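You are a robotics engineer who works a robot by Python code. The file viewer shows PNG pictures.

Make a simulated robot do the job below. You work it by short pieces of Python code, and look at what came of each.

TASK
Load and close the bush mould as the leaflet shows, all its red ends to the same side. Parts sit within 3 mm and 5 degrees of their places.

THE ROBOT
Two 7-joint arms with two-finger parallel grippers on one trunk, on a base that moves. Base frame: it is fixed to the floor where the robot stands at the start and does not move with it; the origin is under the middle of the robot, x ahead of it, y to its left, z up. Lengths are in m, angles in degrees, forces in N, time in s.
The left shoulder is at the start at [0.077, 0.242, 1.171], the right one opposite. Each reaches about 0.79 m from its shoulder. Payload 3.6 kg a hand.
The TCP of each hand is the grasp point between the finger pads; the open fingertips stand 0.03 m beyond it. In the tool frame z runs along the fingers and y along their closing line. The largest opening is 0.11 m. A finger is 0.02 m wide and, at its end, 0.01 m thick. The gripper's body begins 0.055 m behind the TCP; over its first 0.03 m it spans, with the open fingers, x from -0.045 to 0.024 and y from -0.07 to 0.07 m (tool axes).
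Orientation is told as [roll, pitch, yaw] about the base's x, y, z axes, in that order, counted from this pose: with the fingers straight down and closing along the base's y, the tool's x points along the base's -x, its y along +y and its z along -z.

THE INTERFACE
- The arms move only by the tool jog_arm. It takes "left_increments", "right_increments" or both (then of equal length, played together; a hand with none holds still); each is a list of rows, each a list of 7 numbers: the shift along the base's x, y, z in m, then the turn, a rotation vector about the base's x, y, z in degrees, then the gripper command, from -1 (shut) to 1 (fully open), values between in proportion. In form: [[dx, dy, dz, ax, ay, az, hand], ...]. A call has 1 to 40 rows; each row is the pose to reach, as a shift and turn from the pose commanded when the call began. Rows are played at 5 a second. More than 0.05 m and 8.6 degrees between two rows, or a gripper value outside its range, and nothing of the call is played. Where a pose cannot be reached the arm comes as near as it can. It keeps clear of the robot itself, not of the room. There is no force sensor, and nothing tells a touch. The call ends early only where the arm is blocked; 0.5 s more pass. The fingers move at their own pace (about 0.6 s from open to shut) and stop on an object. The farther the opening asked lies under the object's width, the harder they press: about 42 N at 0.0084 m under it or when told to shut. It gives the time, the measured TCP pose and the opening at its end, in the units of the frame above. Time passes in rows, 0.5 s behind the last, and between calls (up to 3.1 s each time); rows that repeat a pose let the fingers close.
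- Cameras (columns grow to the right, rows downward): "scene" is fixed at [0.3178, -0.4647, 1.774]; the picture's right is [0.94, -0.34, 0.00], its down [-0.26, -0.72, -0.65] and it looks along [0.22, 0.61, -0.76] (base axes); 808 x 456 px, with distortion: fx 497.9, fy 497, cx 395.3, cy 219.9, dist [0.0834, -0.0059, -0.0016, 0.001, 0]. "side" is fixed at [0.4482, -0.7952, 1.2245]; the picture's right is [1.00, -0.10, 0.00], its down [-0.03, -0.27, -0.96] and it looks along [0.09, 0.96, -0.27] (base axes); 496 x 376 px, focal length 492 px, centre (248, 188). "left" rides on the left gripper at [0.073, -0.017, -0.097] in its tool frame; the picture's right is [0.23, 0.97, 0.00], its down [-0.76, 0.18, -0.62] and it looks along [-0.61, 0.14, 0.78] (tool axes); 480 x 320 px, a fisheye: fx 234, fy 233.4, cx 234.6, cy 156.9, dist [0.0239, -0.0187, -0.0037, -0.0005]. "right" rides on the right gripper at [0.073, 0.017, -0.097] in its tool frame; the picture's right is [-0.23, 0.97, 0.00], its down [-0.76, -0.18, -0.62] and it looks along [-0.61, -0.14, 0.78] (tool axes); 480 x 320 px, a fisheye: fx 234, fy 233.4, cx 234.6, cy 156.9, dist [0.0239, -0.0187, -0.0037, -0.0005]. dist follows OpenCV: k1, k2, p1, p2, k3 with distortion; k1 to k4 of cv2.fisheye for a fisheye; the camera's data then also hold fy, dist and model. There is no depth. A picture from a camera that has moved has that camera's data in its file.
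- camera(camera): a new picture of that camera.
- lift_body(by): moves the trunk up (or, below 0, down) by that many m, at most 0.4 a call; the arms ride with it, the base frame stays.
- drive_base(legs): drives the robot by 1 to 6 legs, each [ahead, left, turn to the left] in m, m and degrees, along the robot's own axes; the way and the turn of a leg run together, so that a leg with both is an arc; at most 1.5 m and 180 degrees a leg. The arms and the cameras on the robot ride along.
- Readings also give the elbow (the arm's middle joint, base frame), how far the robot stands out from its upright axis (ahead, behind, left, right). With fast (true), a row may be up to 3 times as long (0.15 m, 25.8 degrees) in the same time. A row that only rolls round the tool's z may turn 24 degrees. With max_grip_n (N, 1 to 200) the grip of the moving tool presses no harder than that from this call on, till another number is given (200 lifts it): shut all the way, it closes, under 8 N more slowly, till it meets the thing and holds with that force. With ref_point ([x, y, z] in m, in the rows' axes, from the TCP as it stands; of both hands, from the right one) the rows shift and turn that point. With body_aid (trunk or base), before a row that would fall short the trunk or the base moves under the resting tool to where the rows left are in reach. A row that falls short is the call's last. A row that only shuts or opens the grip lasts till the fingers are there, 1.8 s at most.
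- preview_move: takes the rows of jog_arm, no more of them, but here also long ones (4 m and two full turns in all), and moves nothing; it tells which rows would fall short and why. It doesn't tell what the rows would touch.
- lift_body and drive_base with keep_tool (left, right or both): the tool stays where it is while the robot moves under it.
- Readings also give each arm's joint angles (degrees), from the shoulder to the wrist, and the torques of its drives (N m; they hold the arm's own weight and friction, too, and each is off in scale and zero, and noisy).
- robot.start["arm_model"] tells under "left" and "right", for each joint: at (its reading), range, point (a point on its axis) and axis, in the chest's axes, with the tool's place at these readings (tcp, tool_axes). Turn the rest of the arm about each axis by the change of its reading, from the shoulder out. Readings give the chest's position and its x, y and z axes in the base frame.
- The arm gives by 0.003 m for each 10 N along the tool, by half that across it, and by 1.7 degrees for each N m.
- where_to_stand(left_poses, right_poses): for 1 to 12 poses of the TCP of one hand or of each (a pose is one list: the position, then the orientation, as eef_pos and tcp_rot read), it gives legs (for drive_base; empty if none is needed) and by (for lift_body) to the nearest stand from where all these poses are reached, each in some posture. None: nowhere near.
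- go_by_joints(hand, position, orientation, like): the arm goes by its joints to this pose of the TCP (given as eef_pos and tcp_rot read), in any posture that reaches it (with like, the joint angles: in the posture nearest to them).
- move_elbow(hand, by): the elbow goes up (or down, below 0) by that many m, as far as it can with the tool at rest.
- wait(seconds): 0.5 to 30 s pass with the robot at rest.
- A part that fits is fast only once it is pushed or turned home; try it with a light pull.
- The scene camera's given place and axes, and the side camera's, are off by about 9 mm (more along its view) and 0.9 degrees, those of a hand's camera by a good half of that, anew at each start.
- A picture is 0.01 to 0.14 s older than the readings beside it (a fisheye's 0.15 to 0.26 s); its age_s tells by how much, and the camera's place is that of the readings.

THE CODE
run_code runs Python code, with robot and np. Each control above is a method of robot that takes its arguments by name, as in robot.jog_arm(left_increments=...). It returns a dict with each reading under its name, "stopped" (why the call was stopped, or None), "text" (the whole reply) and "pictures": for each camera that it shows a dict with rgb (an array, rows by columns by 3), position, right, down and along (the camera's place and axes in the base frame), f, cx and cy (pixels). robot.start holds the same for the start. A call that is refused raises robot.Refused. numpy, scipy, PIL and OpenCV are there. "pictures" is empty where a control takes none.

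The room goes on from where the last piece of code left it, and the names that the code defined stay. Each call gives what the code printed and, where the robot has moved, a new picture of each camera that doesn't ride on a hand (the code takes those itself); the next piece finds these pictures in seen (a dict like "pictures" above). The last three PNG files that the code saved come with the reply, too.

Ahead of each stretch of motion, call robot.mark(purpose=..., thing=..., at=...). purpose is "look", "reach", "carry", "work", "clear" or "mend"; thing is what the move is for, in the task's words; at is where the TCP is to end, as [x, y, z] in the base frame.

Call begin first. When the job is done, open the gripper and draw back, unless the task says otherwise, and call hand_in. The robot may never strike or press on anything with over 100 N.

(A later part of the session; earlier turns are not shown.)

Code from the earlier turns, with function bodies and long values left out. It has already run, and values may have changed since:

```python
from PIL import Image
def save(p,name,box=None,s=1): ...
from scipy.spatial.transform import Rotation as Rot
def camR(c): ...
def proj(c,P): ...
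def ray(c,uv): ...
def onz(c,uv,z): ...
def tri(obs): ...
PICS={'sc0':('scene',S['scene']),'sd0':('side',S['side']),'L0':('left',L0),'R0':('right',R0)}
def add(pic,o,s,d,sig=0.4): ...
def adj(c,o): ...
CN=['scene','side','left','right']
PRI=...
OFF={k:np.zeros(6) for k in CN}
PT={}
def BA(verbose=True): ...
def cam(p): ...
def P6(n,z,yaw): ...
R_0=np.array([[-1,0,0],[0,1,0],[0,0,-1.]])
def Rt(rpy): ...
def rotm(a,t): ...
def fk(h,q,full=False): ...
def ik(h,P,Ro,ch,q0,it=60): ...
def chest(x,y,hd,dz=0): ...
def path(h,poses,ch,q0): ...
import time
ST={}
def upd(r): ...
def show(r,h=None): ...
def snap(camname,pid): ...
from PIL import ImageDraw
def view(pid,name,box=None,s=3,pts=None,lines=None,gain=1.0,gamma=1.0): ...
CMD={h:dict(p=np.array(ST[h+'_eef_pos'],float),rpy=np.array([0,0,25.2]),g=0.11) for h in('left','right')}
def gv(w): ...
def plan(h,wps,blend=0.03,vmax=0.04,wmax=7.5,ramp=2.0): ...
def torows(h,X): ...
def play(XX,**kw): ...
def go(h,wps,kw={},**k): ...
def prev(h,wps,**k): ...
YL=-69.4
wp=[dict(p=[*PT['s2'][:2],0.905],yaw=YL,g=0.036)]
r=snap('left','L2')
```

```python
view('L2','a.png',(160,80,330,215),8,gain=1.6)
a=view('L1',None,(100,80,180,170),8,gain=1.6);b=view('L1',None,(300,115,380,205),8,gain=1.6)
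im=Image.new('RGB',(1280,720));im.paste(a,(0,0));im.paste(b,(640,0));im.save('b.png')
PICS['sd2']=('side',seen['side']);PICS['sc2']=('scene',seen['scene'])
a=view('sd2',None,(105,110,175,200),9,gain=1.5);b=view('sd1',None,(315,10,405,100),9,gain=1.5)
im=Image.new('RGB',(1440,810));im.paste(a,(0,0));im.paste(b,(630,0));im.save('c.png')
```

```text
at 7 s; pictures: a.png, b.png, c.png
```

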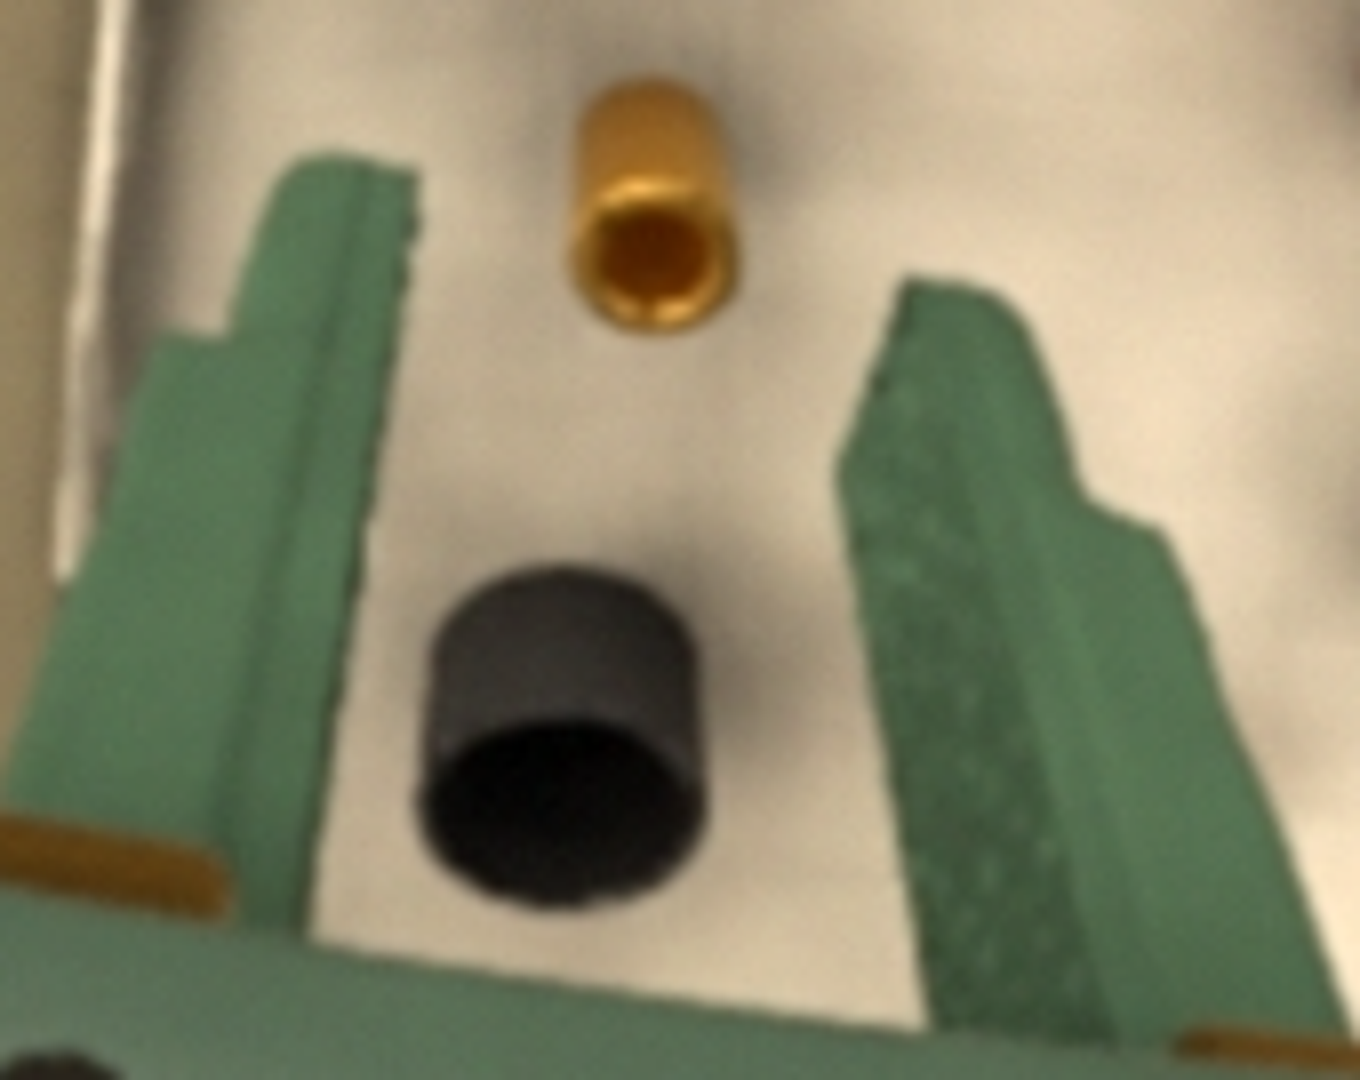

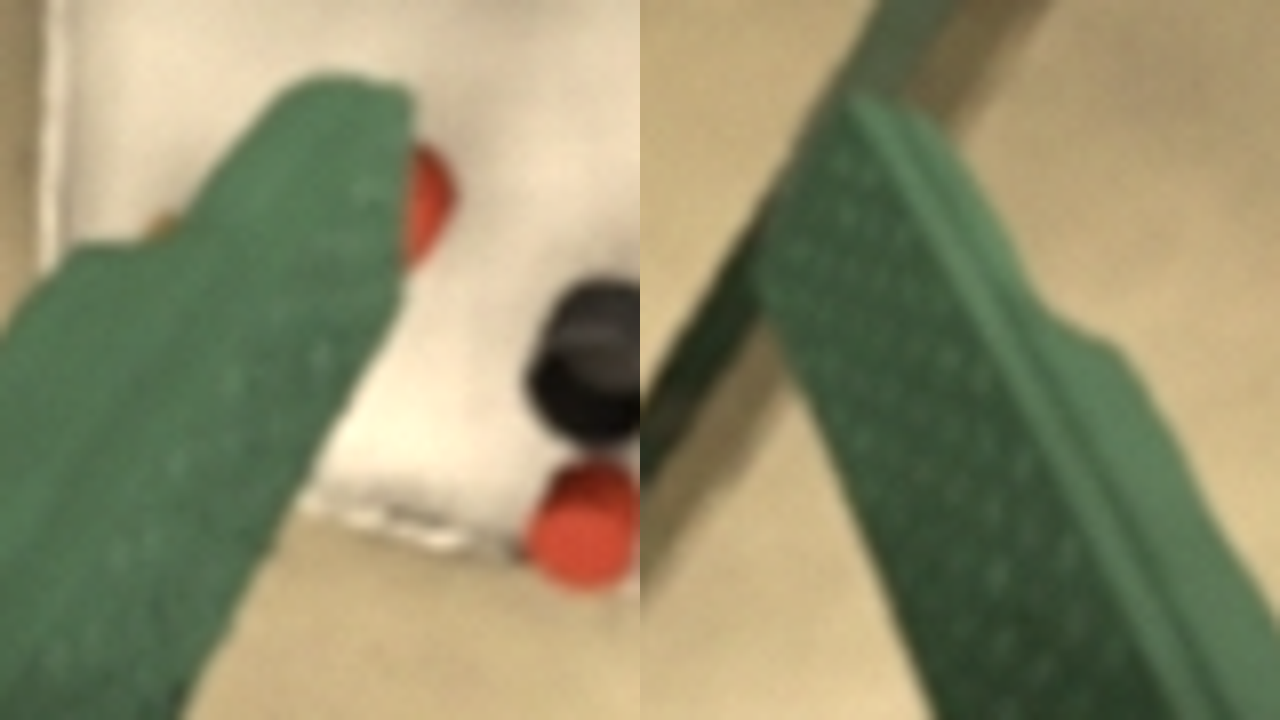

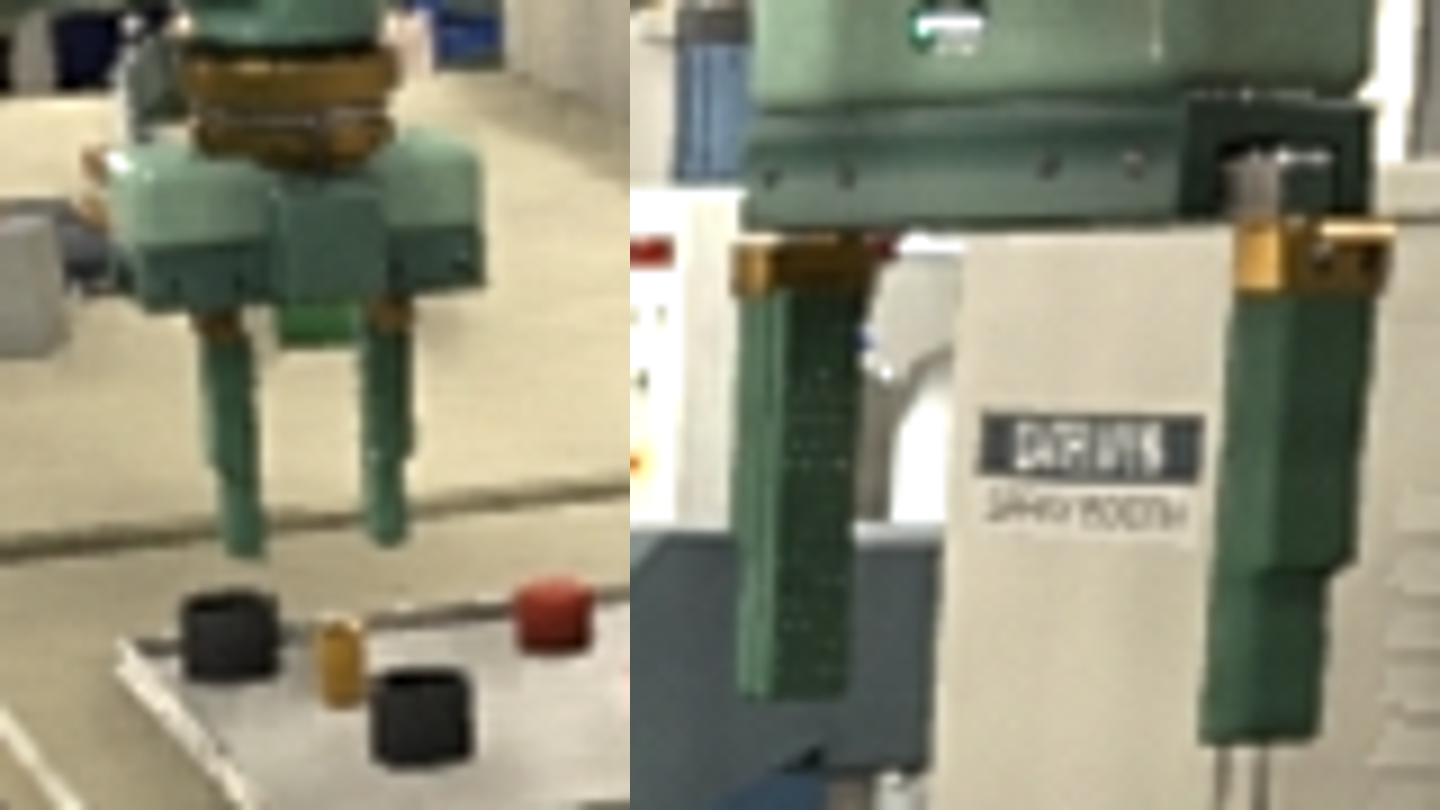

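```python
import scipy.ndimage as ndi
PAR={};PRIOR={};STEP={}
def par(n,val,sig=None,mean=None):
    PAR[n]=float(val)
    if sig is not None: PRIOR[n]=(float(val if mean is None else mean),sig)
class Tr(dict):
    def __init__(s,*a): super().__init__(*a); s.used=set()
    def __getitem__(s,k): s.used.add(k); return dict.__getitem__(s,k)
def rv(w):
    t=np.linalg.norm(w); return np.eye(3) if t<1e-12 else rotm(np.array(w)/t,t)
def g6(P,n): return np.array([P[n+'.'+k] for k in('x','y','z','a','b','c')])
def par6(n,val,sig):
    for k,x,s in zip('xyzabc',val,sig): par(n+'.'+k,x,s,0)
def orth(M): u_,_,vt=np.linalg.svd(M); return u_@vt
MN={'left':(np.array([.0726,-.0166,-.0966]),orth(np.array([[0.228,0.9737,0],[-0.7614,0.178,-0.6234],[-0.607,0.142,0.782]]))),
    'right':(np.array([.0726,.0166,-.0966]),orth(np.array([[-0.228,0.9737,0],[-0.7614,-0.178,-0.6234],[-0.607,-0.142,0.782]])))}
for k in CN:
    par6(k,OFF[k],PRI[k]); par(k+'.du',0,0.5); par(k+'.dv',0,0.5)
TOOL={}   # pose id -> (hand, nominal R, t, width)
PIC={}    # pic id -> dict(cam, data, tool id, objs)
def regtool(tid,h,pos,rpy,w,pic=None):
    Ra=Rt(rpy); ta=np.array(pos,float); sg=[.0006]*3+[np.radians(.09)]*3
    if pic is not None:
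        Rb=camR(pic).T@MN[h][1]; tb=np.array(pic['position'])-Rb@MN[h][0]
        Ra=orth(Ra+Rb); ta=(ta+tb)/2; sg=[.00045]*3+[np.radians(.07)]*3
    TOOL[tid]=(h,Ra,ta,w); par6(tid,np.zeros(6),sg)
def toolpose(P,tid):
    h,Ra,ta,w=TOOL[tid]; o=g6(P,tid); return rv(o[3:])@Ra,ta+o[:3]
def mount(P,h):
    o=g6(P,h); p,Rm=MN[h]; return p+o[:3]@Rm, rv(o[3:]).T@Rm
def camP(P,pid):
    I=PIC[pid]; c=dict(I['data']); k=I['cam']
    if k in('left','right'):
        Ro,t=toolpose(P,I['tool']); p,Rm=mount(P,k); c['position']=t+Ro@p; R2=Rm@Ro.T
    else:
        o=g6(P,k); Rm=I['R']; c['position']=np.array(c['position'])+o[:3]@Rm; R2=rv(o[3:]).T@Rm
    c['right'],c['down'],c['along']=R2; c['cx']=c['cx']+P[k+'.du']; c['cy']=c['cy']+P[k+'.dv']; return c
def cam(pid): return camP(PAR,pid)
def regpic(pid,objs,tool=None):
    k,d=PICS[pid]; PIC[pid]=dict(cam=k,data=d,tool=tool,objs=list(objs),R=camR(d),blocks=[])
# objects: name -> (frame fn, prims fn)
OBJ={}
def flat(n): return lambda P:(rotm([0,0,1],P[n+'.th']) if n+'.th' in PAR else np.eye(3),np.array([P[n+'.x'],P[n+'.y'],P[n+'.z'] if n+'.z' in PAR else P['trayz']]))
def sleeve(P): return [('cyl',0,0,0,P['sH'],P['sR']),('circ',0,0,P['sH'],P['sr'])]
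def ring(P): return [('cyl',0,0,0,P['kH'],P['kR'])]
def slug(P): return [('cyl',0,0,0,P['rH'],P['rR'])]
par('trayz',.8195,.01)
for n,x in dict(sH=.028,sR=.007,sr=.0045,kH=.027,kR=.0155,rH=.022,rR=.0125).items(): par(n,x,.004)
for n in 's1 s2 s3 k1 k2 k3 r1 r2 r3'.split():
    par(n+'.x',PT[n][0],.02);par(n+'.y',PT[n][1],.02); OBJ[n]=(flat(n),{'s':sleeve,'k':ring,'r':slug}[n[0]])
# mould frame: x towards the red end, origin at middle pin on the base's top
def mould(P):
    pr=[('box',-P['bL'],P['bL'],-P['bW'],P['bW'],-P['bH'],0)]
    pr+=[('cyl',i*P['pitch'],0,0,P['pH'],P['pR']) for i in(1,0,-1)]
    return pr+[('cyl',P['g'],0,0,P['gH'],P['g1R']),('cyl',-P['g'],0,0,P['gH'],P['g2R'])]
for n,x in dict(bL=.1,bW=.045,bH=.019,pitch=.0418,pH=.025,pR=.004,g=.0755,gH=.056,g1R=.005,g2R=.004).items(): par(n,x,.004)
def holes(P,H,r): return [('circ',i*P['pitch'],0,H,r) for i in(1,0,-1)]+[('circ',P['g'],0,H,P['h1R']),('circ',-P['g'],0,H,P['h2R'])]
def thin(P): return [('box',-P['NL'],P['NL']+P['red'],-P['NW'],P['NW'],0,P['NH'])]+holes(P,P['NH'],P['NR'])
def thick(P): return [('box',-P['NL'],P['NL']+P['red'],-P['NW'],P['NW'],0,P['TH'])]+holes(P,P['TH'],P['TR'])
def blue(P): return [('box',-P['UL'],P['UL'],-P['UW'],P['UW'],P['Uh'],P['UH'])]+[('cyl',i*P['pitch'],0,0,P['Uh'],P['UR']) for i in(1,0,-1)]
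for n,x in dict(NL=.087,red=.001,NW=.028,NH=.018,NR=.0175,TH=.042,TR=.015,h1R=.0068,h2R=.0055,UL=.063,UW=.024,Uh=.031,UH=.041,UR=.012).items(): par(n,x,.004)
par('tabz',.817,.01)
def ontab(n): return lambda P:(rotm([0,0,1],P[n+'.th']),np.array([P[n+'.x'],P[n+'.y'],P['tabz']]))
def ang(a,b): d=PT[a]-PT[b]; return np.arctan2(d[1],d[0])
for n,c0,th in [('M',PT['p2'],ang('G1','G2')),('N',PT['Nh2'],ang('Ng1','Ng2')),('T',PT['Th2'],ang('Tg1','Tg2')),('U',(PT['u1']+PT['u2']+PT['u3']+PT['u4'])/4,ang('u1','u4'))]:
    par(n+'.x',c0[0],.02);par(n+'.y',c0[1],.02);par(n+'.th',th,.1)
OBJ['M']=(lambda P:(rotm([0,0,1],P['M.th']),np.array([P['M.x'],P['M.y'],P['tabz']+P['bH']])),mould)
OBJ['N']=(ontab('N'),thin);OBJ['T']=(ontab('T'),thick);OBJ['U']=(ontab('U'),blue)
def lpts(pr,D):
    if pr[0]=='box': return np.c_[pr[1]+(pr[2]-pr[1])*D[:,0],pr[3]+(pr[4]-pr[3])*D[:,1],pr[5]+(pr[6]-pr[5])*D[:,2]]
    if pr[0]=='cyl': return np.c_[pr[1]+pr[5]*D[:,0],pr[2]+pr[5]*D[:,1],pr[3]+(pr[4]-pr[3])*D[:,2]]
    return np.c_[pr[1]+pr[4]*D[:,0],pr[2]+pr[4]*D[:,1],pr[3]+0*D[:,2]]
def wpts(P,on,idx,D):
    Ro,t=OBJ[on][0](P); prs=OBJ[on][1](P); out=np.zeros((len(D),3))
    for i in np.unique(idx): m=idx==i; out[m]=lpts(prs[i],D[m])
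    return out@Ro.T+t
def curves(pr,cl):
    """list of (D(s) function, tag) seen from local camera position cl"""
    cs=[]
    if pr[0]=='box':
        for ax in range(3):
            o=[a for a in range(3) if a!=ax]
            for i in(0,1):
                for j in(0,1):
                    def f(s,ax=ax,o=o,i=i,j=j):
                        D=np.zeros((len(s),3));D[:,ax]=.04+.92*s;D[:,o[0]]=i;D[:,o[1]]=j;return D
                    cs.append((f,'bot' if (ax!=2 and j==0) else 'edge'))
    else:
        cs.append((lambda s:np.c_[np.cos(2*np.pi*s),np.sin(2*np.pi*s),np.ones(len(s))],'top'))
        if pr[0]=='cyl':
            dx,dy=cl[0]-pr[1],cl[1]-pr[2];d=np.hypot(dx,dy)
            if d>pr[5]*1.05:
                a0=np.arctan2(dy,dx);da=np.arccos(pr[5]/d)
                cs.append((lambda s:np.c_[np.cos(a0+da*(2*s-1)),np.sin(a0+da*(2*s-1)),0*s],'bot'))
                for sg in(1,-1): cs.append((lambda s,sg=sg:np.c_[np.cos(a0+sg*da)+0*s,np.sin(a0+sg*da)+0*s,.05+.9*s],'sil'))
    return cs
def occl(objs,cpos,W,eps=0.0004):
    hit=np.zeros(len(W),bool)
    for on in objs:
        Ro,t=OBJ[on][0](PAR); o=(cpos-t)@Ro; d=(W-t)@Ro-o
        for pr in OBJ[on][1](PAR):
            with np.errstate(all='ignore'):
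                if pr[0]=='box':
                    lo=np.array(pr[1::2])+eps;hi=np.array(pr[2::2])-eps;t0=(lo-o)/d;t1=(hi-o)/d
                    a=np.minimum(t0,t1).max(1);b=np.maximum(t0,t1).min(1)
                elif pr[0]=='cyl':
                    ox,oy=o[0]-pr[1],o[1]-pr[2];A=d[:,0]**2+d[:,1]**2;Bq=ox*d[:,0]+oy*d[:,1];C=ox*ox+oy*oy-(pr[5]-eps)**2
                    q=np.sqrt(Bq*Bq-A*C);t0=(pr[3]+eps-o[2])/d[:,2];t1=(pr[4]-eps-o[2])/d[:,2]
                    a=np.maximum((-Bq-q)/A,np.minimum(t0,t1));b=np.minimum((-Bq+q)/A,np.maximum(t0,t1))
                else: continue
                hit|=(a<b)&(a<1)&(b>0)
    return hit
def samples(pid,on,sp=2.0):
    c=cam(pid);Ro,t=OBJ[on][0](PAR);cl=(c['position']-t)@Ro;I=[];Ds=[];Ns=[];tags=[]
    for i,pr in enumerate(OBJ[on][1](PAR)):
        for f,tag in curves(pr,cl):
            q=proj(c,lpts(pr,f(np.linspace(0,1,25)))@Ro.T+t);n=int(np.clip(np.linalg.norm(np.diff(q,axis=0),axis=1).sum()/sp,2,90))
            if tag=='top': n=max(n,8)
            s=(np.arange(n)+.5)/n;D=f(s);tg=proj(c,lpts(pr,f(s+1e-3))@Ro.T+t)-proj(c,lpts(pr,D)@Ro.T+t);tg/=np.linalg.norm(tg,axis=1)[:,None]+1e-15
            I+=[i]*n;Ds.append(D);Ns.append(np.c_[tg[:,1],-tg[:,0]]);tags+=[tag]*n
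    I=np.array(I);D=np.vstack(Ds);N=np.vstack(Ns);tags=np.array(tags);W=wpts(PAR,on,I,D);q=proj(c,W);H_,W_=c['rgb'].shape[:2]
    ok=~occl(PIC[pid]['objs'],c['position'],W)&(q[:,0]>3)&(q[:,0]<W_-3)&(q[:,1]>3)&(q[:,1]<H_-3)&((W-c['position'])@c['along']>0)
    return I[ok],D[ok],N[ok],tags[ok],q[ok]
def gmask(pid):
    I=PIC[pid]
    if 'mask' not in I:
        a=ndi.gaussian_filter(I['data']['rgb'].astype(float),(.8,.8,0)); m=(a[...,1]>a[...,0]*1.12+3)&(a[...,1]>a[...,2]*1.05)
        m=ndi.binary_closing(ndi.binary_opening(m,iterations=1),iterations=2)
        if I['cam'] in('left','right'):
            yy,xx=np.mgrid[:320,:480]; xs=xx if I['cam']=='left' else 469-xx
            m|=yy>np.interp(xs,[0,75,200,340,480],[165,172,196,213,220]); m|=np.hypot(xx-234.6,yy-157)>236
        I['mask']=ndi.binary_dilation(m,iterations=2)
    return I['mask']
SKIP={}
def measure(pid,rng=2.5,objs=None,thr=3.0,sig=0.7):
    I=PIC[pid];a=ndi.gaussian_filter(I['data']['rgb'].astype(float),(.5,.5,0));m=gmask(pid)
    I['blocks']=[b for b in I['blocks'] if objs is not None and b['on'] not in objs]
    for on in (objs or I['objs']):
        idx,D,N,tags,q=samples(pid,on)
        if len(q)==0: continue
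        ok=~m[q[:,1].astype(int),q[:,0].astype(int)]
        for key,fn in SKIP.items(): ok&=~fn(pid,on,idx,D,tags,q)
        idx,D,N,tags,q=idx[ok],D[ok],N[ok],tags[ok],q[ok]
        if len(q)==0: continue
        s=np.arange(-rng-1,rng+1.01,.25);Tn=np.c_[-N[:,1],N[:,0]];prof=0
        for tt in(-.7,0,.7):
            X=q[:,None,:]+s[None,:,None]*N[:,None,:]+tt*Tn[:,None,:]-.5
            prof=prof+np.stack([ndi.map_coordinates(a[...,ch],[X[...,1],X[...,0]],order=1,mode='nearest') for ch in range(3)],-1)/3
        G=np.linalg.norm(ndi.gaussian_filter1d(prof,1.6,axis=1,order=1),axis=2)*4/np.sqrt(3)
        pk=(G[:,1:-1]>G[:,:-2])&(G[:,1:-1]>=G[:,2:])&(np.abs(s[1:-1])<=rng)
        sc_=np.where(pk,G[:,1:-1]*np.exp(-.5*(s[1:-1]/(rng*.7))**2),0);j=sc_.argmax(1)+1;ar=np.arange(len(q))
        g0,g1,g2=G[ar,j-1],G[ar,j],G[ar,j+1];off=s[j]+.25*np.clip(.5*(g0-g2)/np.minimum(g0-2*g1+g2,-1e-9),-1,1)
        ok=(sc_.max(1)>0)&(g1>thr)
        sg=sig*np.sqrt(1+(6/np.maximum(g1,1e-3))**2)*np.where(tags=='bot',1.6,1)
        if ok.sum(): I['blocks'].append(dict(on=on,idx=idx[ok],D=D[ok],N=N[ok],uv=(q+off[:,None]*N)[ok],sg=sg[ok],tags=tags[ok]))
MAN=[]  # (pic, fn(P)->points, uv, sigma)
CON={}
def solve(pids=None,free=None,it=3,quiet=False):
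    global COV,CNAMES
    fs=[]
    for pid in (pids or PIC):
        for b in PIC[pid]['blocks']:
            fs.append((lambda P,pid=pid,b=b:((proj(camP(P,pid),wpts(P,b['on'],b['idx'],b['D']))-b['uv'])*b['N']).sum(1)/b['sg'],.6))
    for pid,fn,uv,sg in MAN:
        if pids is None or pid in pids: fs.append((lambda P,pid=pid,fn=fn,uv=uv,sg=sg:((proj(camP(P,pid),fn(P))-uv)/sg).ravel(),2.5))
    for fn in CON.values(): fs.append((lambda P,fn=fn:np.atleast_1d(fn(P)),1e3))
    names=[n for n in PAR if free is None or free(n)];ix={n:i for i,n in enumerate(names)}
    for _ in range(it):
        A=np.zeros((len(names),)*2);bb=np.zeros(len(names));cost=0;nn=0
        for f,cs in fs:
            T_=Tr(PAR);r0=f(T_);us=[n for n in T_.used if n in ix]
            if not us: continue
            J=np.zeros((len(r0),len(us)))
            for k,n in enumerate(us):
                o=PAR[n];PAR[n]=o+1e-6;J[:,k]=(f(PAR)-r0)/1e-6;PAR[n]=o
            w=1/(1+(r0/cs)**2);ii=[ix[n] for n in us];A[np.ix_(ii,ii)]+=J.T@(J*w[:,None]);bb[ii]-=J.T@(w*r0);cost+=(w*r0**2).sum();nn+=len(r0)
        for n,i in ix.items():
            if n in PRIOR: mu,sg=PRIOR[n];A[i,i]+=1/sg**2;bb[i]-=(PAR[n]-mu)/sg**2
            else: A[i,i]+=1
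        dx=np.linalg.solve(A,bb)
        for n,i in ix.items(): PAR[n]+=dx[i]
    COV=np.linalg.inv(A);CNAMES=ix
    if not quiet: print('cost',round(cost),'n',nn)
def pp(*pre):
    for p_ in pre:
        print(' '.join((f"{n}={np.degrees(PAR[n]):.2f}°" if n.split('.')[-1] in('a','b','c','th') else f"{n}={PAR[n]:.2f}" if n[-3:] in('.du','.dv') else f"{n}={PAR[n]*1e3:.1f}"+(f"±{np.sqrt(COV[CNAMES[n],CNAMES[n]])*1e3:.1f}" if n in CNAMES else '')) for n in PAR if (n.startswith(p_+'.') or n in p_.split())))
def over(pid,name,box=None,s=4,gain=1.3,gamma=1,meas=False,objs=None):
    im=view(pid,None,box,s,gain=gain,gamma=gamma);box=box or (0,0);d=ImageDraw.Draw(im)
    for on in (objs or PIC[pid]['objs']):
        for x,y in (samples(pid,on,1.5)[4]-box[:2])*s: d.rectangle([x-.5,y-.5,x+.5,y+.5],fill=(0,255,255))
    if meas:
        for b in PIC[pid]['blocks']:
            for x,y in (b['uv']-box[:2])*s: d.rectangle([x-.5,y-.5,x+.5,y+.5],fill=(255,0,255))
    if name: im.save(name)
    return im
regtool('tL0','left',[0.3507,0.4495,1.1074],[0,0,0],.11,PICS['L0'][1]);regtool('tL1','left',[0.2081,0.6516,1.1081],[0,0,25.2],.11,PICS['L1'][1]);regtool('tL2','left',[0.2717,0.6367,0.9045],[-.2,.1,-69.4],.0359,PICS['L2'][1])
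regtool('tR0','right',[0.5217,-0.3547,1.19],[0,0,0],.11,PICS['R0'][1]);regtool('tR1','right',[0.7061,-0.0018,1.1895],[0,.1,25.2],.11,PICS['R1'][1])
ALL='s1 s2 s3 k1 k2 k3 r1 r2 r3 M N T U'.split();TRAY=ALL[:9]
regpic('sc0',ALL);regpic('sd0',ALL);regpic('sd1',[]);regpic('sd2',[])
regpic('L0',TRAY+['M'],'tL0');regpic('L1',TRAY+['M'],'tL1');regpic('L2',TRAY,'tL2');regpic('R0',['N','T','U'],'tR0');regpic('R1',['N','M','U'],'tR1')
par('fa',.01,.001);par('fz',.03,.0004);par('fy',0,.0005)
def fing(pid,tid,o,s,d,sg=0.4):
    for (sx,sy),uv in d.items():
        def fn(P,sx=sx,sy=sy):
            Ro,t=toolpose(P,tid); return t+Ro@np.array([sx*P['fa'],sy*(TOOL[tid][3]/2+P['fy']),P['fz']])
        MAN.append((pid,fn,np.array(o)+np.array(uv)/s,sg))
fing('L2','tL2',(160,80),8,{(1,-1):(418,168),(1,1):(903,274),(-1,1):(835,470)})
fing('L1','tL1',(100,80),8,{(1,-1):(413,88),(-1,-1):(405,300)});fing('L1','tL1',(300,115),8,{(1,1):(210,88),(-1,1):(112,275)})
fing('sd1','tR1',(315,10),9,{(-1,1):(218,697),(1,1):(142,700),(1,-1):(570,742)},.5)
t0=time.time()
for rg in(3,2.5,2,1.5):
    for pid in PIC: measure(pid,rg)
    solve(it=2)
print(time.time()-t0)
pp(*CN,'trayz tabz fa fz fy','sH sR sr kH kR rH rR','bL bW bH pitch pH pR g gH g1R g2R','NL red NW NH NR TH TR h1R h2R UL UW Uh UH UR',*ALL,'tL0','tL1','tL2','tR0','tR1')
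over('L2','a.png',(180,0,450,200),5,meas=True);over('L0','b.png',(100,0,410,150),4.5);over('sc0','c.png',(200,115,440,300),5)
```

```text
cost 536 n 4182
cost 463 n 4204
cost 422 n 4169
cost 389 n 4111
8.451892852783203
scene.x=-3.0±1.7 scene.y=2.6±2.4 scene.z=1.1±1.8 scene.a=0.91° scene.b=0.72° scene.c=-0.12° scene.du=0.02 scene.dv=0.18
side.x=-1.5±1.5 side.y=-1.3±1.3 side.z=-1.6±1.8 side.a=-0.40° side.b=0.23° side.c=0.07° side.du=0.04 side.dv=-0.05
left.x=-3.6±0.3 left.y=1.5±0.4 left.z=2.2±0.7 left.a=-0.07° left.b=0.00° left.c=0.21° left.du=-0.00 left.dv=0.04
right.x=3.1±1.5 right.y=-1.2±1.2 right.z=-7.3±1.1 right.a=0.04° right.b=-0.38° right.c=0.06° right.du=0.24 right.dv=0.07
trayz=824.2±0.8 tabz=819.5±0.8 fa=9.5±0.1 fz=30.0±0.4 fy=0.8±0.2
sH=25.7±0.4 sR=7.5±0.1 sr=4.4±0.2 kH=25.4±0.3 kR=16.0±0.1 rH=20.2±0.3 rR=13.5±0.1
bL=99.9±0.3 bW=45.2±0.1 bH=17.5±0.5 pitch=41.9±0.2 pH=24.4±0.4 pR=4.1±0.2 g=75.0±0.2 gH=56.0±0.6 g1R=5.3±0.2 g2R=4.1±0.3
NL=87.6±0.3 red=-2.5±0.4 NW=27.8±0.1 NH=18.4±0.3 NR=17.3±0.1 TH=41.6±0.5 TR=14.9±0.1 h1R=6.1±0.2 h2R=4.6±0.2 UL=63.7±0.4 UW=23.9±0.2 Uh=30.4±0.7 UH=41.3±0.5 UR=14.7±0.4
s1.x=433.9±0.6 s1.y=550.1±0.6
s2.x=278.1±0.4 s2.y=631.3±0.4
s3.x=425.8±0.6 s3.y=727.5±0.5
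k1.x=309.3±0.4 k1.y=567.7±0.4
k2.x=391.6±0.5 k2.y=653.7±0.4
k3.x=238.0±0.4 k3.y=671.3±0.4
r1.x=387.4±0.5 r1.y=592.1±0.5
r2.x=437.1±0.6 r2.y=674.7±0.5
r3.x=344.1±0.5 r3.y=691.6±0.4
M.x=485.5±0.4 M.y=357.9±0.6 M.th=110.68°
N.x=839.5±0.8 N.y=-36.4±1.3 N.th=15.07°
T.x=528.6±0.8 T.y=-88.3±1.0 T.th=-73.51°
U.x=553.8±0.6 U.y=150.8±1.0 U.th=117.70°
tL0.x=-0.2±0.4 tL0.y=0.3±0.4 tL0.z=0.0±0.4 tL0.a=0.04° tL0.b=0.02° tL0.c=0.04°
tL1.x=-0.1±0.4 tL1.y=-0.3±0.4 tL1.z=0.3±0.4 tL1.a=-0.02° tL1.b=-0.01° tL1.c=-0.04°
tL2.x=0.2±0.4 tL2.y=0.0±0.4 tL2.z=-0.4±0.4 tL2.a=-0.01° tL2.b=-0.01° tL2.c=0.01°
tR0.x=0.2±0.4 tR0.y=0.2±0.4 tR0.z=-0.1±0.4 tR0.a=-0.01° tR0.b=-0.01° tR0.c=0.01°
tR1.x=-0.0±0.4 tR1.y=-0.2±0.4 tR1.z=0.1±0.4 tR1.a=-0.02° tR1.b=0.01° tR1.c=-0.03°
at 7 s; pictures: a.png, b.png, c.png
```

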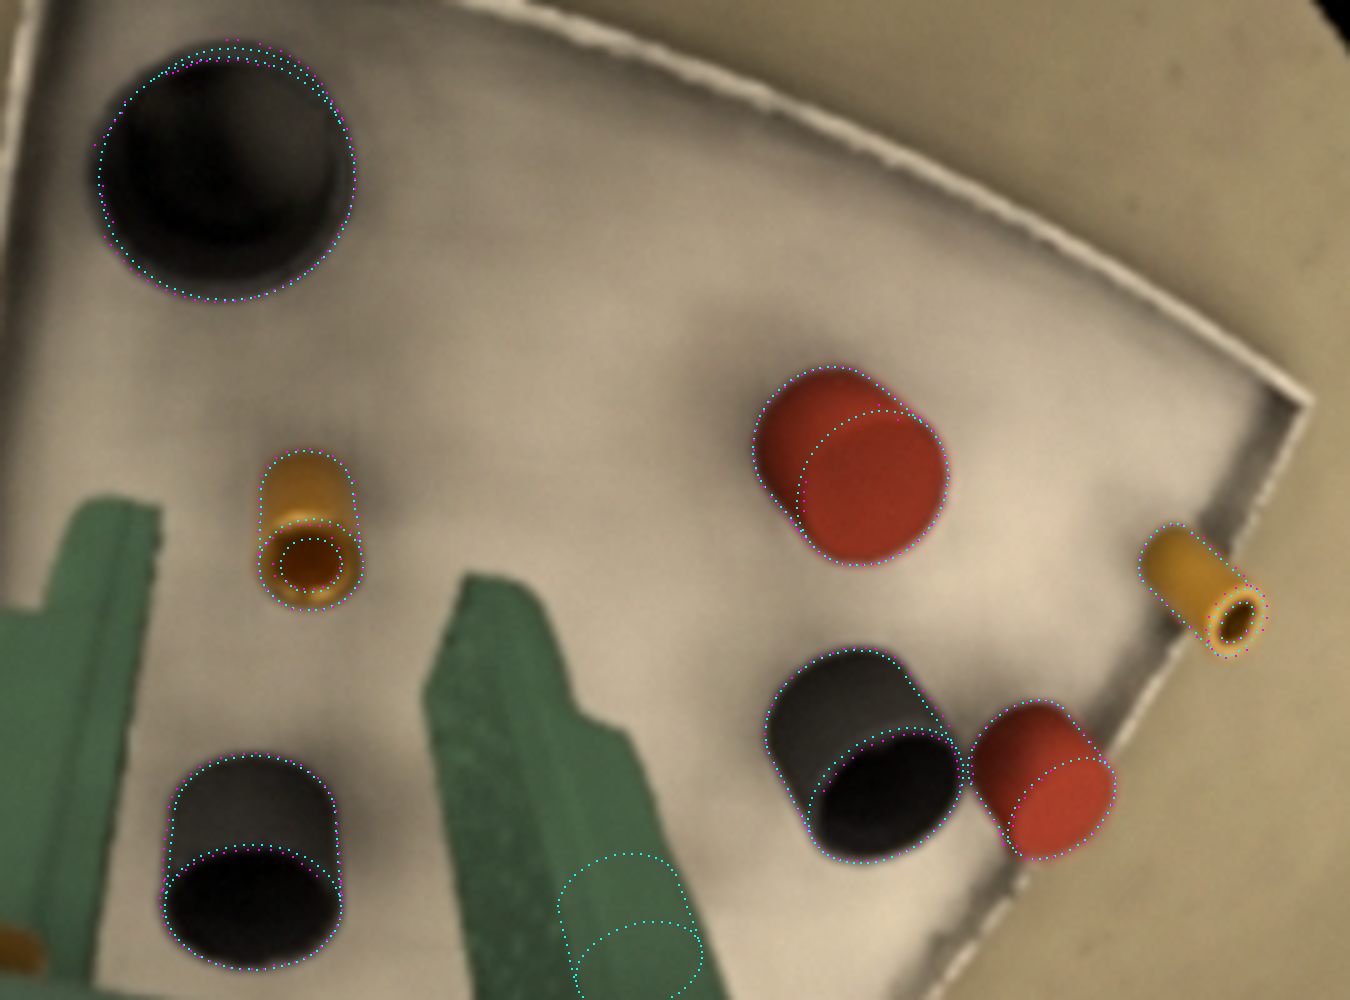

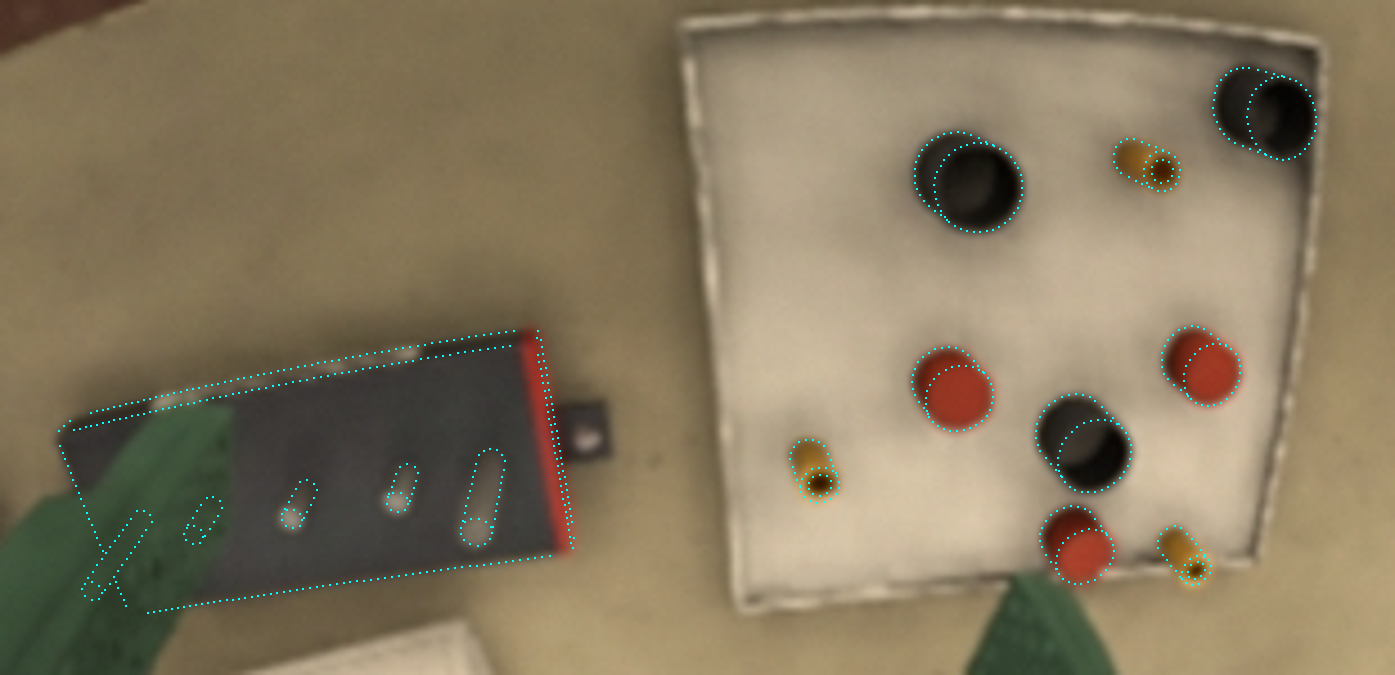

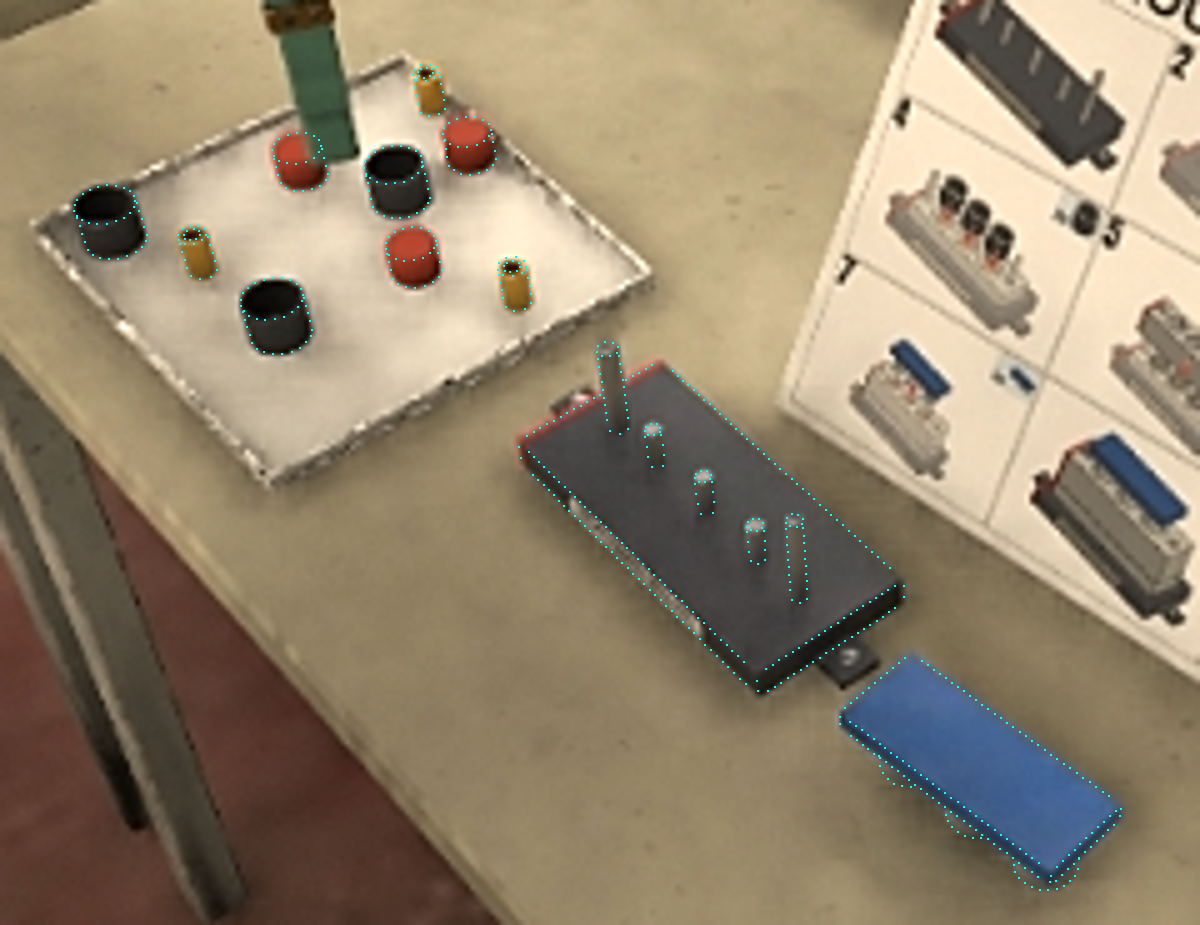

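```python
def ring(P): return [('cyl',0,0,0,P['kH'],P['kR']),('circ',0,0,P['kH'],P['kr'])]
par('kr',.0143,.002)
for n in('k1','k2','k3'): OBJ[n]=(OBJ[n][0],ring)
def skipring(pid,on,idx,D,tags,q):
    if on[0]!='k': return np.zeros(len(idx),bool)
    Ro,t=OBJ[on][0](PAR);cl=(cam(pid)['position']-t)@Ro;d=np.hypot(cl[0],cl[1]);near=(D[:,0]*cl[0]+D[:,1]*cl[1])>PAR['kR']*.8
    return (tags=='top')&(((idx==0)&near)|((idx==1)&~near))
SKIP['ring']=skipring
def refit(pids=None,rgs=(2,1.5),**k):
    for rg in rgs:
        for pid in (pids or PIC): measure(pid,rg)
        solve(it=2,quiet=(rg!=rgs[-1]),**k)
refit()
pp('left','trayz tabz fa fz fy','sH sR sr kH kR kr rH rR','s2','M')
ERR={}
def seterr(h,tid):
    Ro,t=toolpose(PAR,tid); ERR[h]=t-CMD[h]['p']; print('true',(t*1e3).round(1),'rpy',Rot.from_matrix(Ro@R_0.T).as_euler('xyz',degrees=True).round(2),'true-cmd',(ERR[h]*1e3).round(1))
seterr('left','tL2')
tg=np.array([PAR['s2.x'],PAR['s2.y'],PAR['trayz']+PAR['sH']-.015+.03])
robot.mark(purpose='reach',thing='first brass sleeve',at=tg.tolist())
c=tg-ERR['left']
r=go('left',[dict(p=c+[0,0,.022],v=.015,b=.012),dict(p=c,v=.012)])
def grip(h,w,n=None):
    c=CMD[h]; X=np.r_[c['p'],c['rpy'],w][None]; return play({h:X},**({'max_grip_n':n} if n else {}))
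r=grip('left',0,20)
```

```text
cost 359 n 4082
left.x=-3.6±0.3 left.y=1.6±0.4 left.z=2.4±0.7 left.a=-0.02° left.b=0.01° left.c=0.22° left.du=-0.04 left.dv=0.00
trayz=824.5±0.8 tabz=819.5±0.8 fa=9.5±0.1 fz=30.1±0.4 fy=0.8±0.2
sH=25.4±0.3 sR=7.6±0.1 sr=4.4±0.2 kH=24.4±0.3 kR=16.4±0.1 rH=19.9±0.3 rR=13.5±0.1 kr=14.2±0.2
s2.x=278.0±0.4 s2.y=631.3±0.4
M.x=485.3±0.4 M.y=357.9±0.6 M.th=110.68°
true [271.9 636.4 904.8] rpy [-1.800e-01  6.000e-02 -6.945e+01] true-cmd [-1.7  0.6 -0.2]
left t 8.0 rows 6 cmd [0.2797 0.6308 0.8651] err [ 0.4 -0.4 -0.2] rot [-0.2, 0.1, -69.4] w 0.0358 
   q [22.0, 59.9, -15.6, 112.1, 106.1, -124.9, -23.6] tq [8.4, 9.2, 6.1, 3.0, -0.12, -0.02, 0.05]
left t 9.6 rows 1 cmd [0.2797 0.6308 0.8651] err [-0.  -0.2  0.4] rot [-0.1, -0.1, -69.5] w 0.0153 
   q [21.7, 60.0, -15.3, 112.2, 106.1, -124.5, -23.9] tq [9.09, 8.78, 5.36, 2.49, -0.07, -0.16, -0.01]
at 10 s; pictures: scene, side
```

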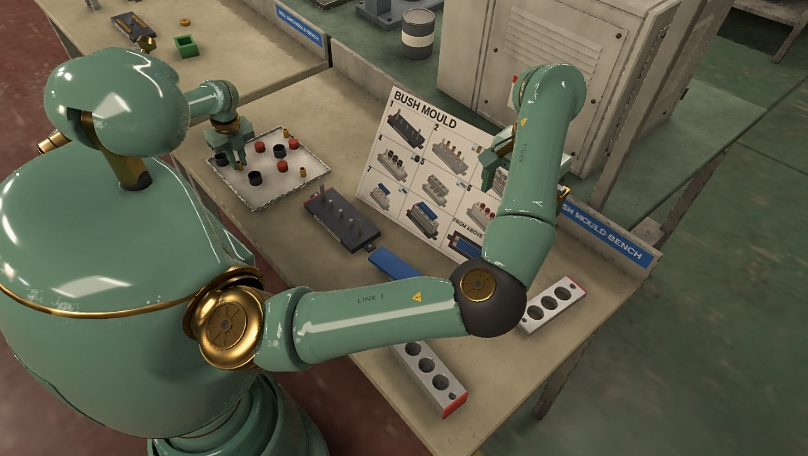

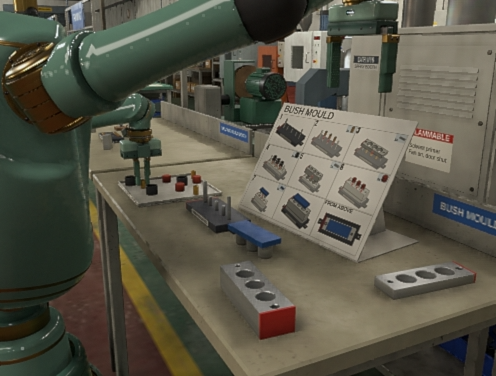

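```python
def shot(h,pid,objs):
    snap(h,pid); regtool('t'+pid,h,ST[h+'_eef_pos'],ST[h+'_tcp_rot'],ST[h+'_width'],PICS[pid][1]); regpic(pid,objs,'t'+pid)
def hold(n,tid,sig=(.003,.002,.003,.05,.02,.05)):
    """in-hand pose of object n from its resting pose at tool pose tid"""
    Ro,t=toolpose(PAR,tid);Rb,tb=OBJ[n][0](PAR); HOLD[n]=(Ro.T@Rb,Ro.T@(tb-t)); par6('h'+n,np.zeros(6),sig)
HOLD={}
def inhand(P,n):
    o=g6(P,'h'+n); return rv(o[3:])@HOLD[n][0],HOLD[n][1]+o[:3]
def held(n,pid):
    def fr(P):
        Ro,t=toolpose(P,'t'+pid);Rl,tl=inhand(P,n); return Ro@Rl,t+Ro@tl
    OBJ[n+'@'+pid]=(fr,OBJ[n][1]); PIC[pid]['objs'].append(n+'@'+pid)
def pin(n):
    Rl,tl=inhand(PAR,n); print(n,'in tool',(tl*1e3).round(2),'z axis (deg x,y)',np.degrees(Rl[:2,2]).round(2),'x axis yaw',np.degrees(np.arctan2(Rl[1,0],Rl[0,0])).round(2))
shot('left','L3',[n for n in TRAY if n!='s2']); hold('s2','tL3'); held('s2','L3')
refit(['L3'],(3,2,1.5)); seterr('left','tL3'); pin('s2'); pp('left','trayz tabz fa fz fy','sH sR sr kH kR kr rH rR','s2','M','hs2','tL3')
over('L3','a.png',(160,0,480,210),4);over('L3','b.png',(200,80,290,170),10,meas=True)
```

```text
cost 389 n 4546
true [278.3 631.6 865.1] rpy [ -0.09  -0.09 -69.49] true-cmd [-1.4  0.9 -0. ]
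s2 in tool [-7.000e-01 -4.000e-02  4.129e+01] z axis (deg x,y) [-1.2   0.57] x axis yaw 110.52
left.x=-3.8±0.3 left.y=1.2±0.3 left.z=2.0±0.6 left.a=-0.15° left.b=0.08° left.c=0.26° left.du=-0.03 left.dv=-0.10
trayz=825.1±0.7 tabz=819.8±0.7 fa=9.5±0.1 fz=30.0±0.4 fy=0.9±0.2
sH=25.2±0.3 sR=7.6±0.1 sr=4.5±0.1 kH=24.4±0.2 kR=16.6±0.1 rH=19.8±0.2 rR=13.5±0.1 kr=14.3±0.1
s2.x=278.3±0.4 s2.y=631.7±0.4
M.x=485.6±0.4 M.y=358.3±0.6 M.th=110.68°
hs2.x=-0.6±0.9 hs2.y=0.6±0.4 hs2.z=0.9±1.5 hs2.a=0.73° hs2.b=1.13° hs2.c=0.02°
tL3.x=-0.4±0.3 tL3.y=-0.0±0.3 tL3.z=0.2±0.3 tL3.a=0.00° tL3.b=-0.07° tL3.c=0.00°
at 10 s; pictures: a.png, b.png
```

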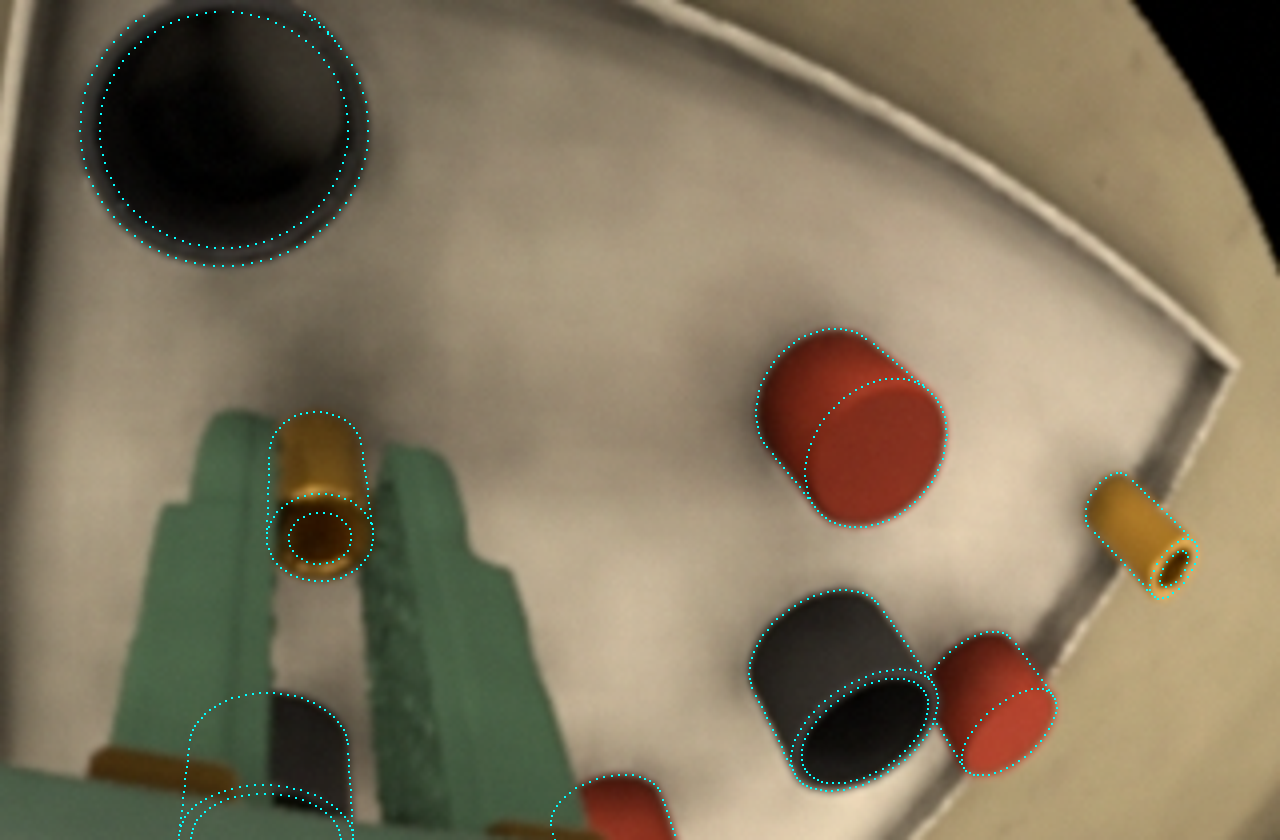

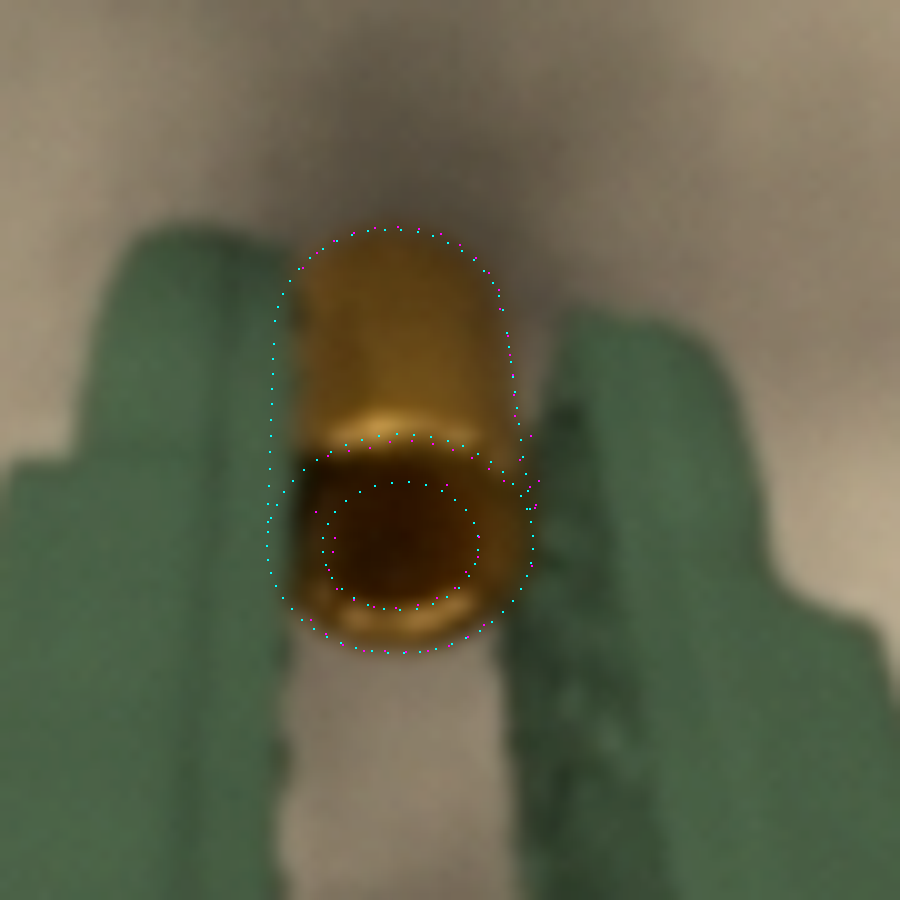

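```python
def hold(n,tid,sig=(.0005,.0012,.0004,.008,.012,.02)):
    HOLD[n]=tid; par6('h'+n,np.zeros(6),sig); CON['y'+n]=lambda P:inhand(P,n)[1][1]/0.00025
def inhand(P,n):
    Ro,t=toolpose(P,HOLD[n]);Rb,tb=OBJ[n][0](P);o=g6(P,'h'+n); return rv(o[3:])@Ro.T@Rb,Ro.T@(tb-t)+o[:3]
np.set_printoptions(suppress=True)
hold('s2','tL3'); refit(['L3'],(2,1.5)); pin('s2'); seterr('left','tL3')
def mpt(x,z,y=0):
    Ro,t=OBJ['M'][0](PAR); return t+Ro@np.array([x,y,z])
def tcpfor(h,n,bottom,yaw=None):
    return bottom-Rt([0,0,CMD[h]['rpy'][2] if yaw is None else yaw])@inhand(PAR,n)[1]
fin=tcpfor('left','s2',mpt(-PAR['pitch'],0)); print(fin)
robot.mark(purpose='carry',thing='first brass sleeve onto its core pin',at=fin.tolist())
c=fin-ERR['left']; p0=CMD['left']['p']
wp=[dict(p=[p0[0],p0[1],0.955],v=.03,b=.05),dict(p=[c[0],c[1],0.958],b=.03),dict(p=c+[0,0,PAR['pH']+.007],v=.015)]
prev('left',wp); r=go('left',wp)
```

```text
cost 391 n 4550
s2 in tool [-0.14 -0.07 40.11] z axis (deg x,y) [-0.43 -0.11] x axis yaw 110.51
true [278.3 631.7 865.1] rpy [ -0.09  -0.09 -69.49] true-cmd [-1.5  0.9 -0. ]
[0.50041963 0.31916965 0.87721554]
17 every row is in reach
left t 13.3 rows 17 cmd [0.5019 0.3183 0.9085] err [-0.1 -1.  -0.9] rot [-0.1, -0.1, -69.5] w 0.0152 
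   q [68.6, 10.7, -64.1, 91.9, 111.7, -138.1, 27.1] tq [15.89, -2.06, 5.72, 3.47, -0.12, 0.01, 0.03]
at 13 s; pictures: scene, side
```

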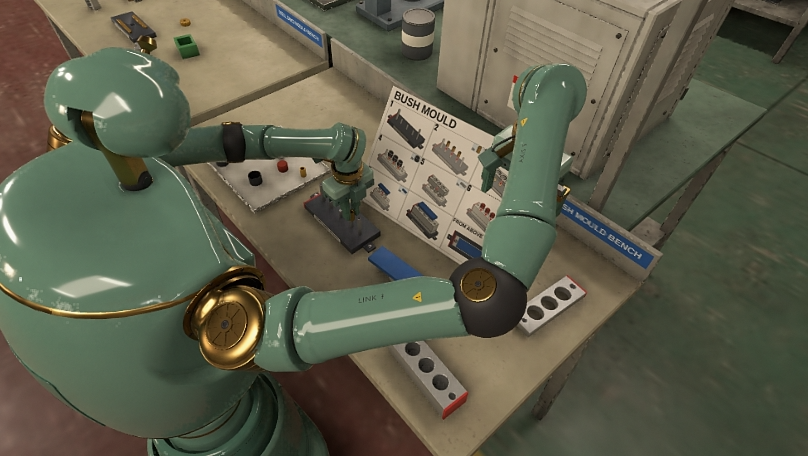

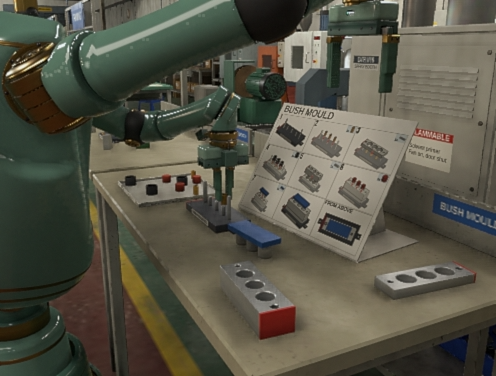

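```python
shot('left','L4',['M']); held('s2','L4')
over('L4','a.png',s=3,gain=1.6); view('L4','b.png',(170,0,330,200),6,gain=1.8)
```

```text
at 13 s; pictures: a.png, b.png
```

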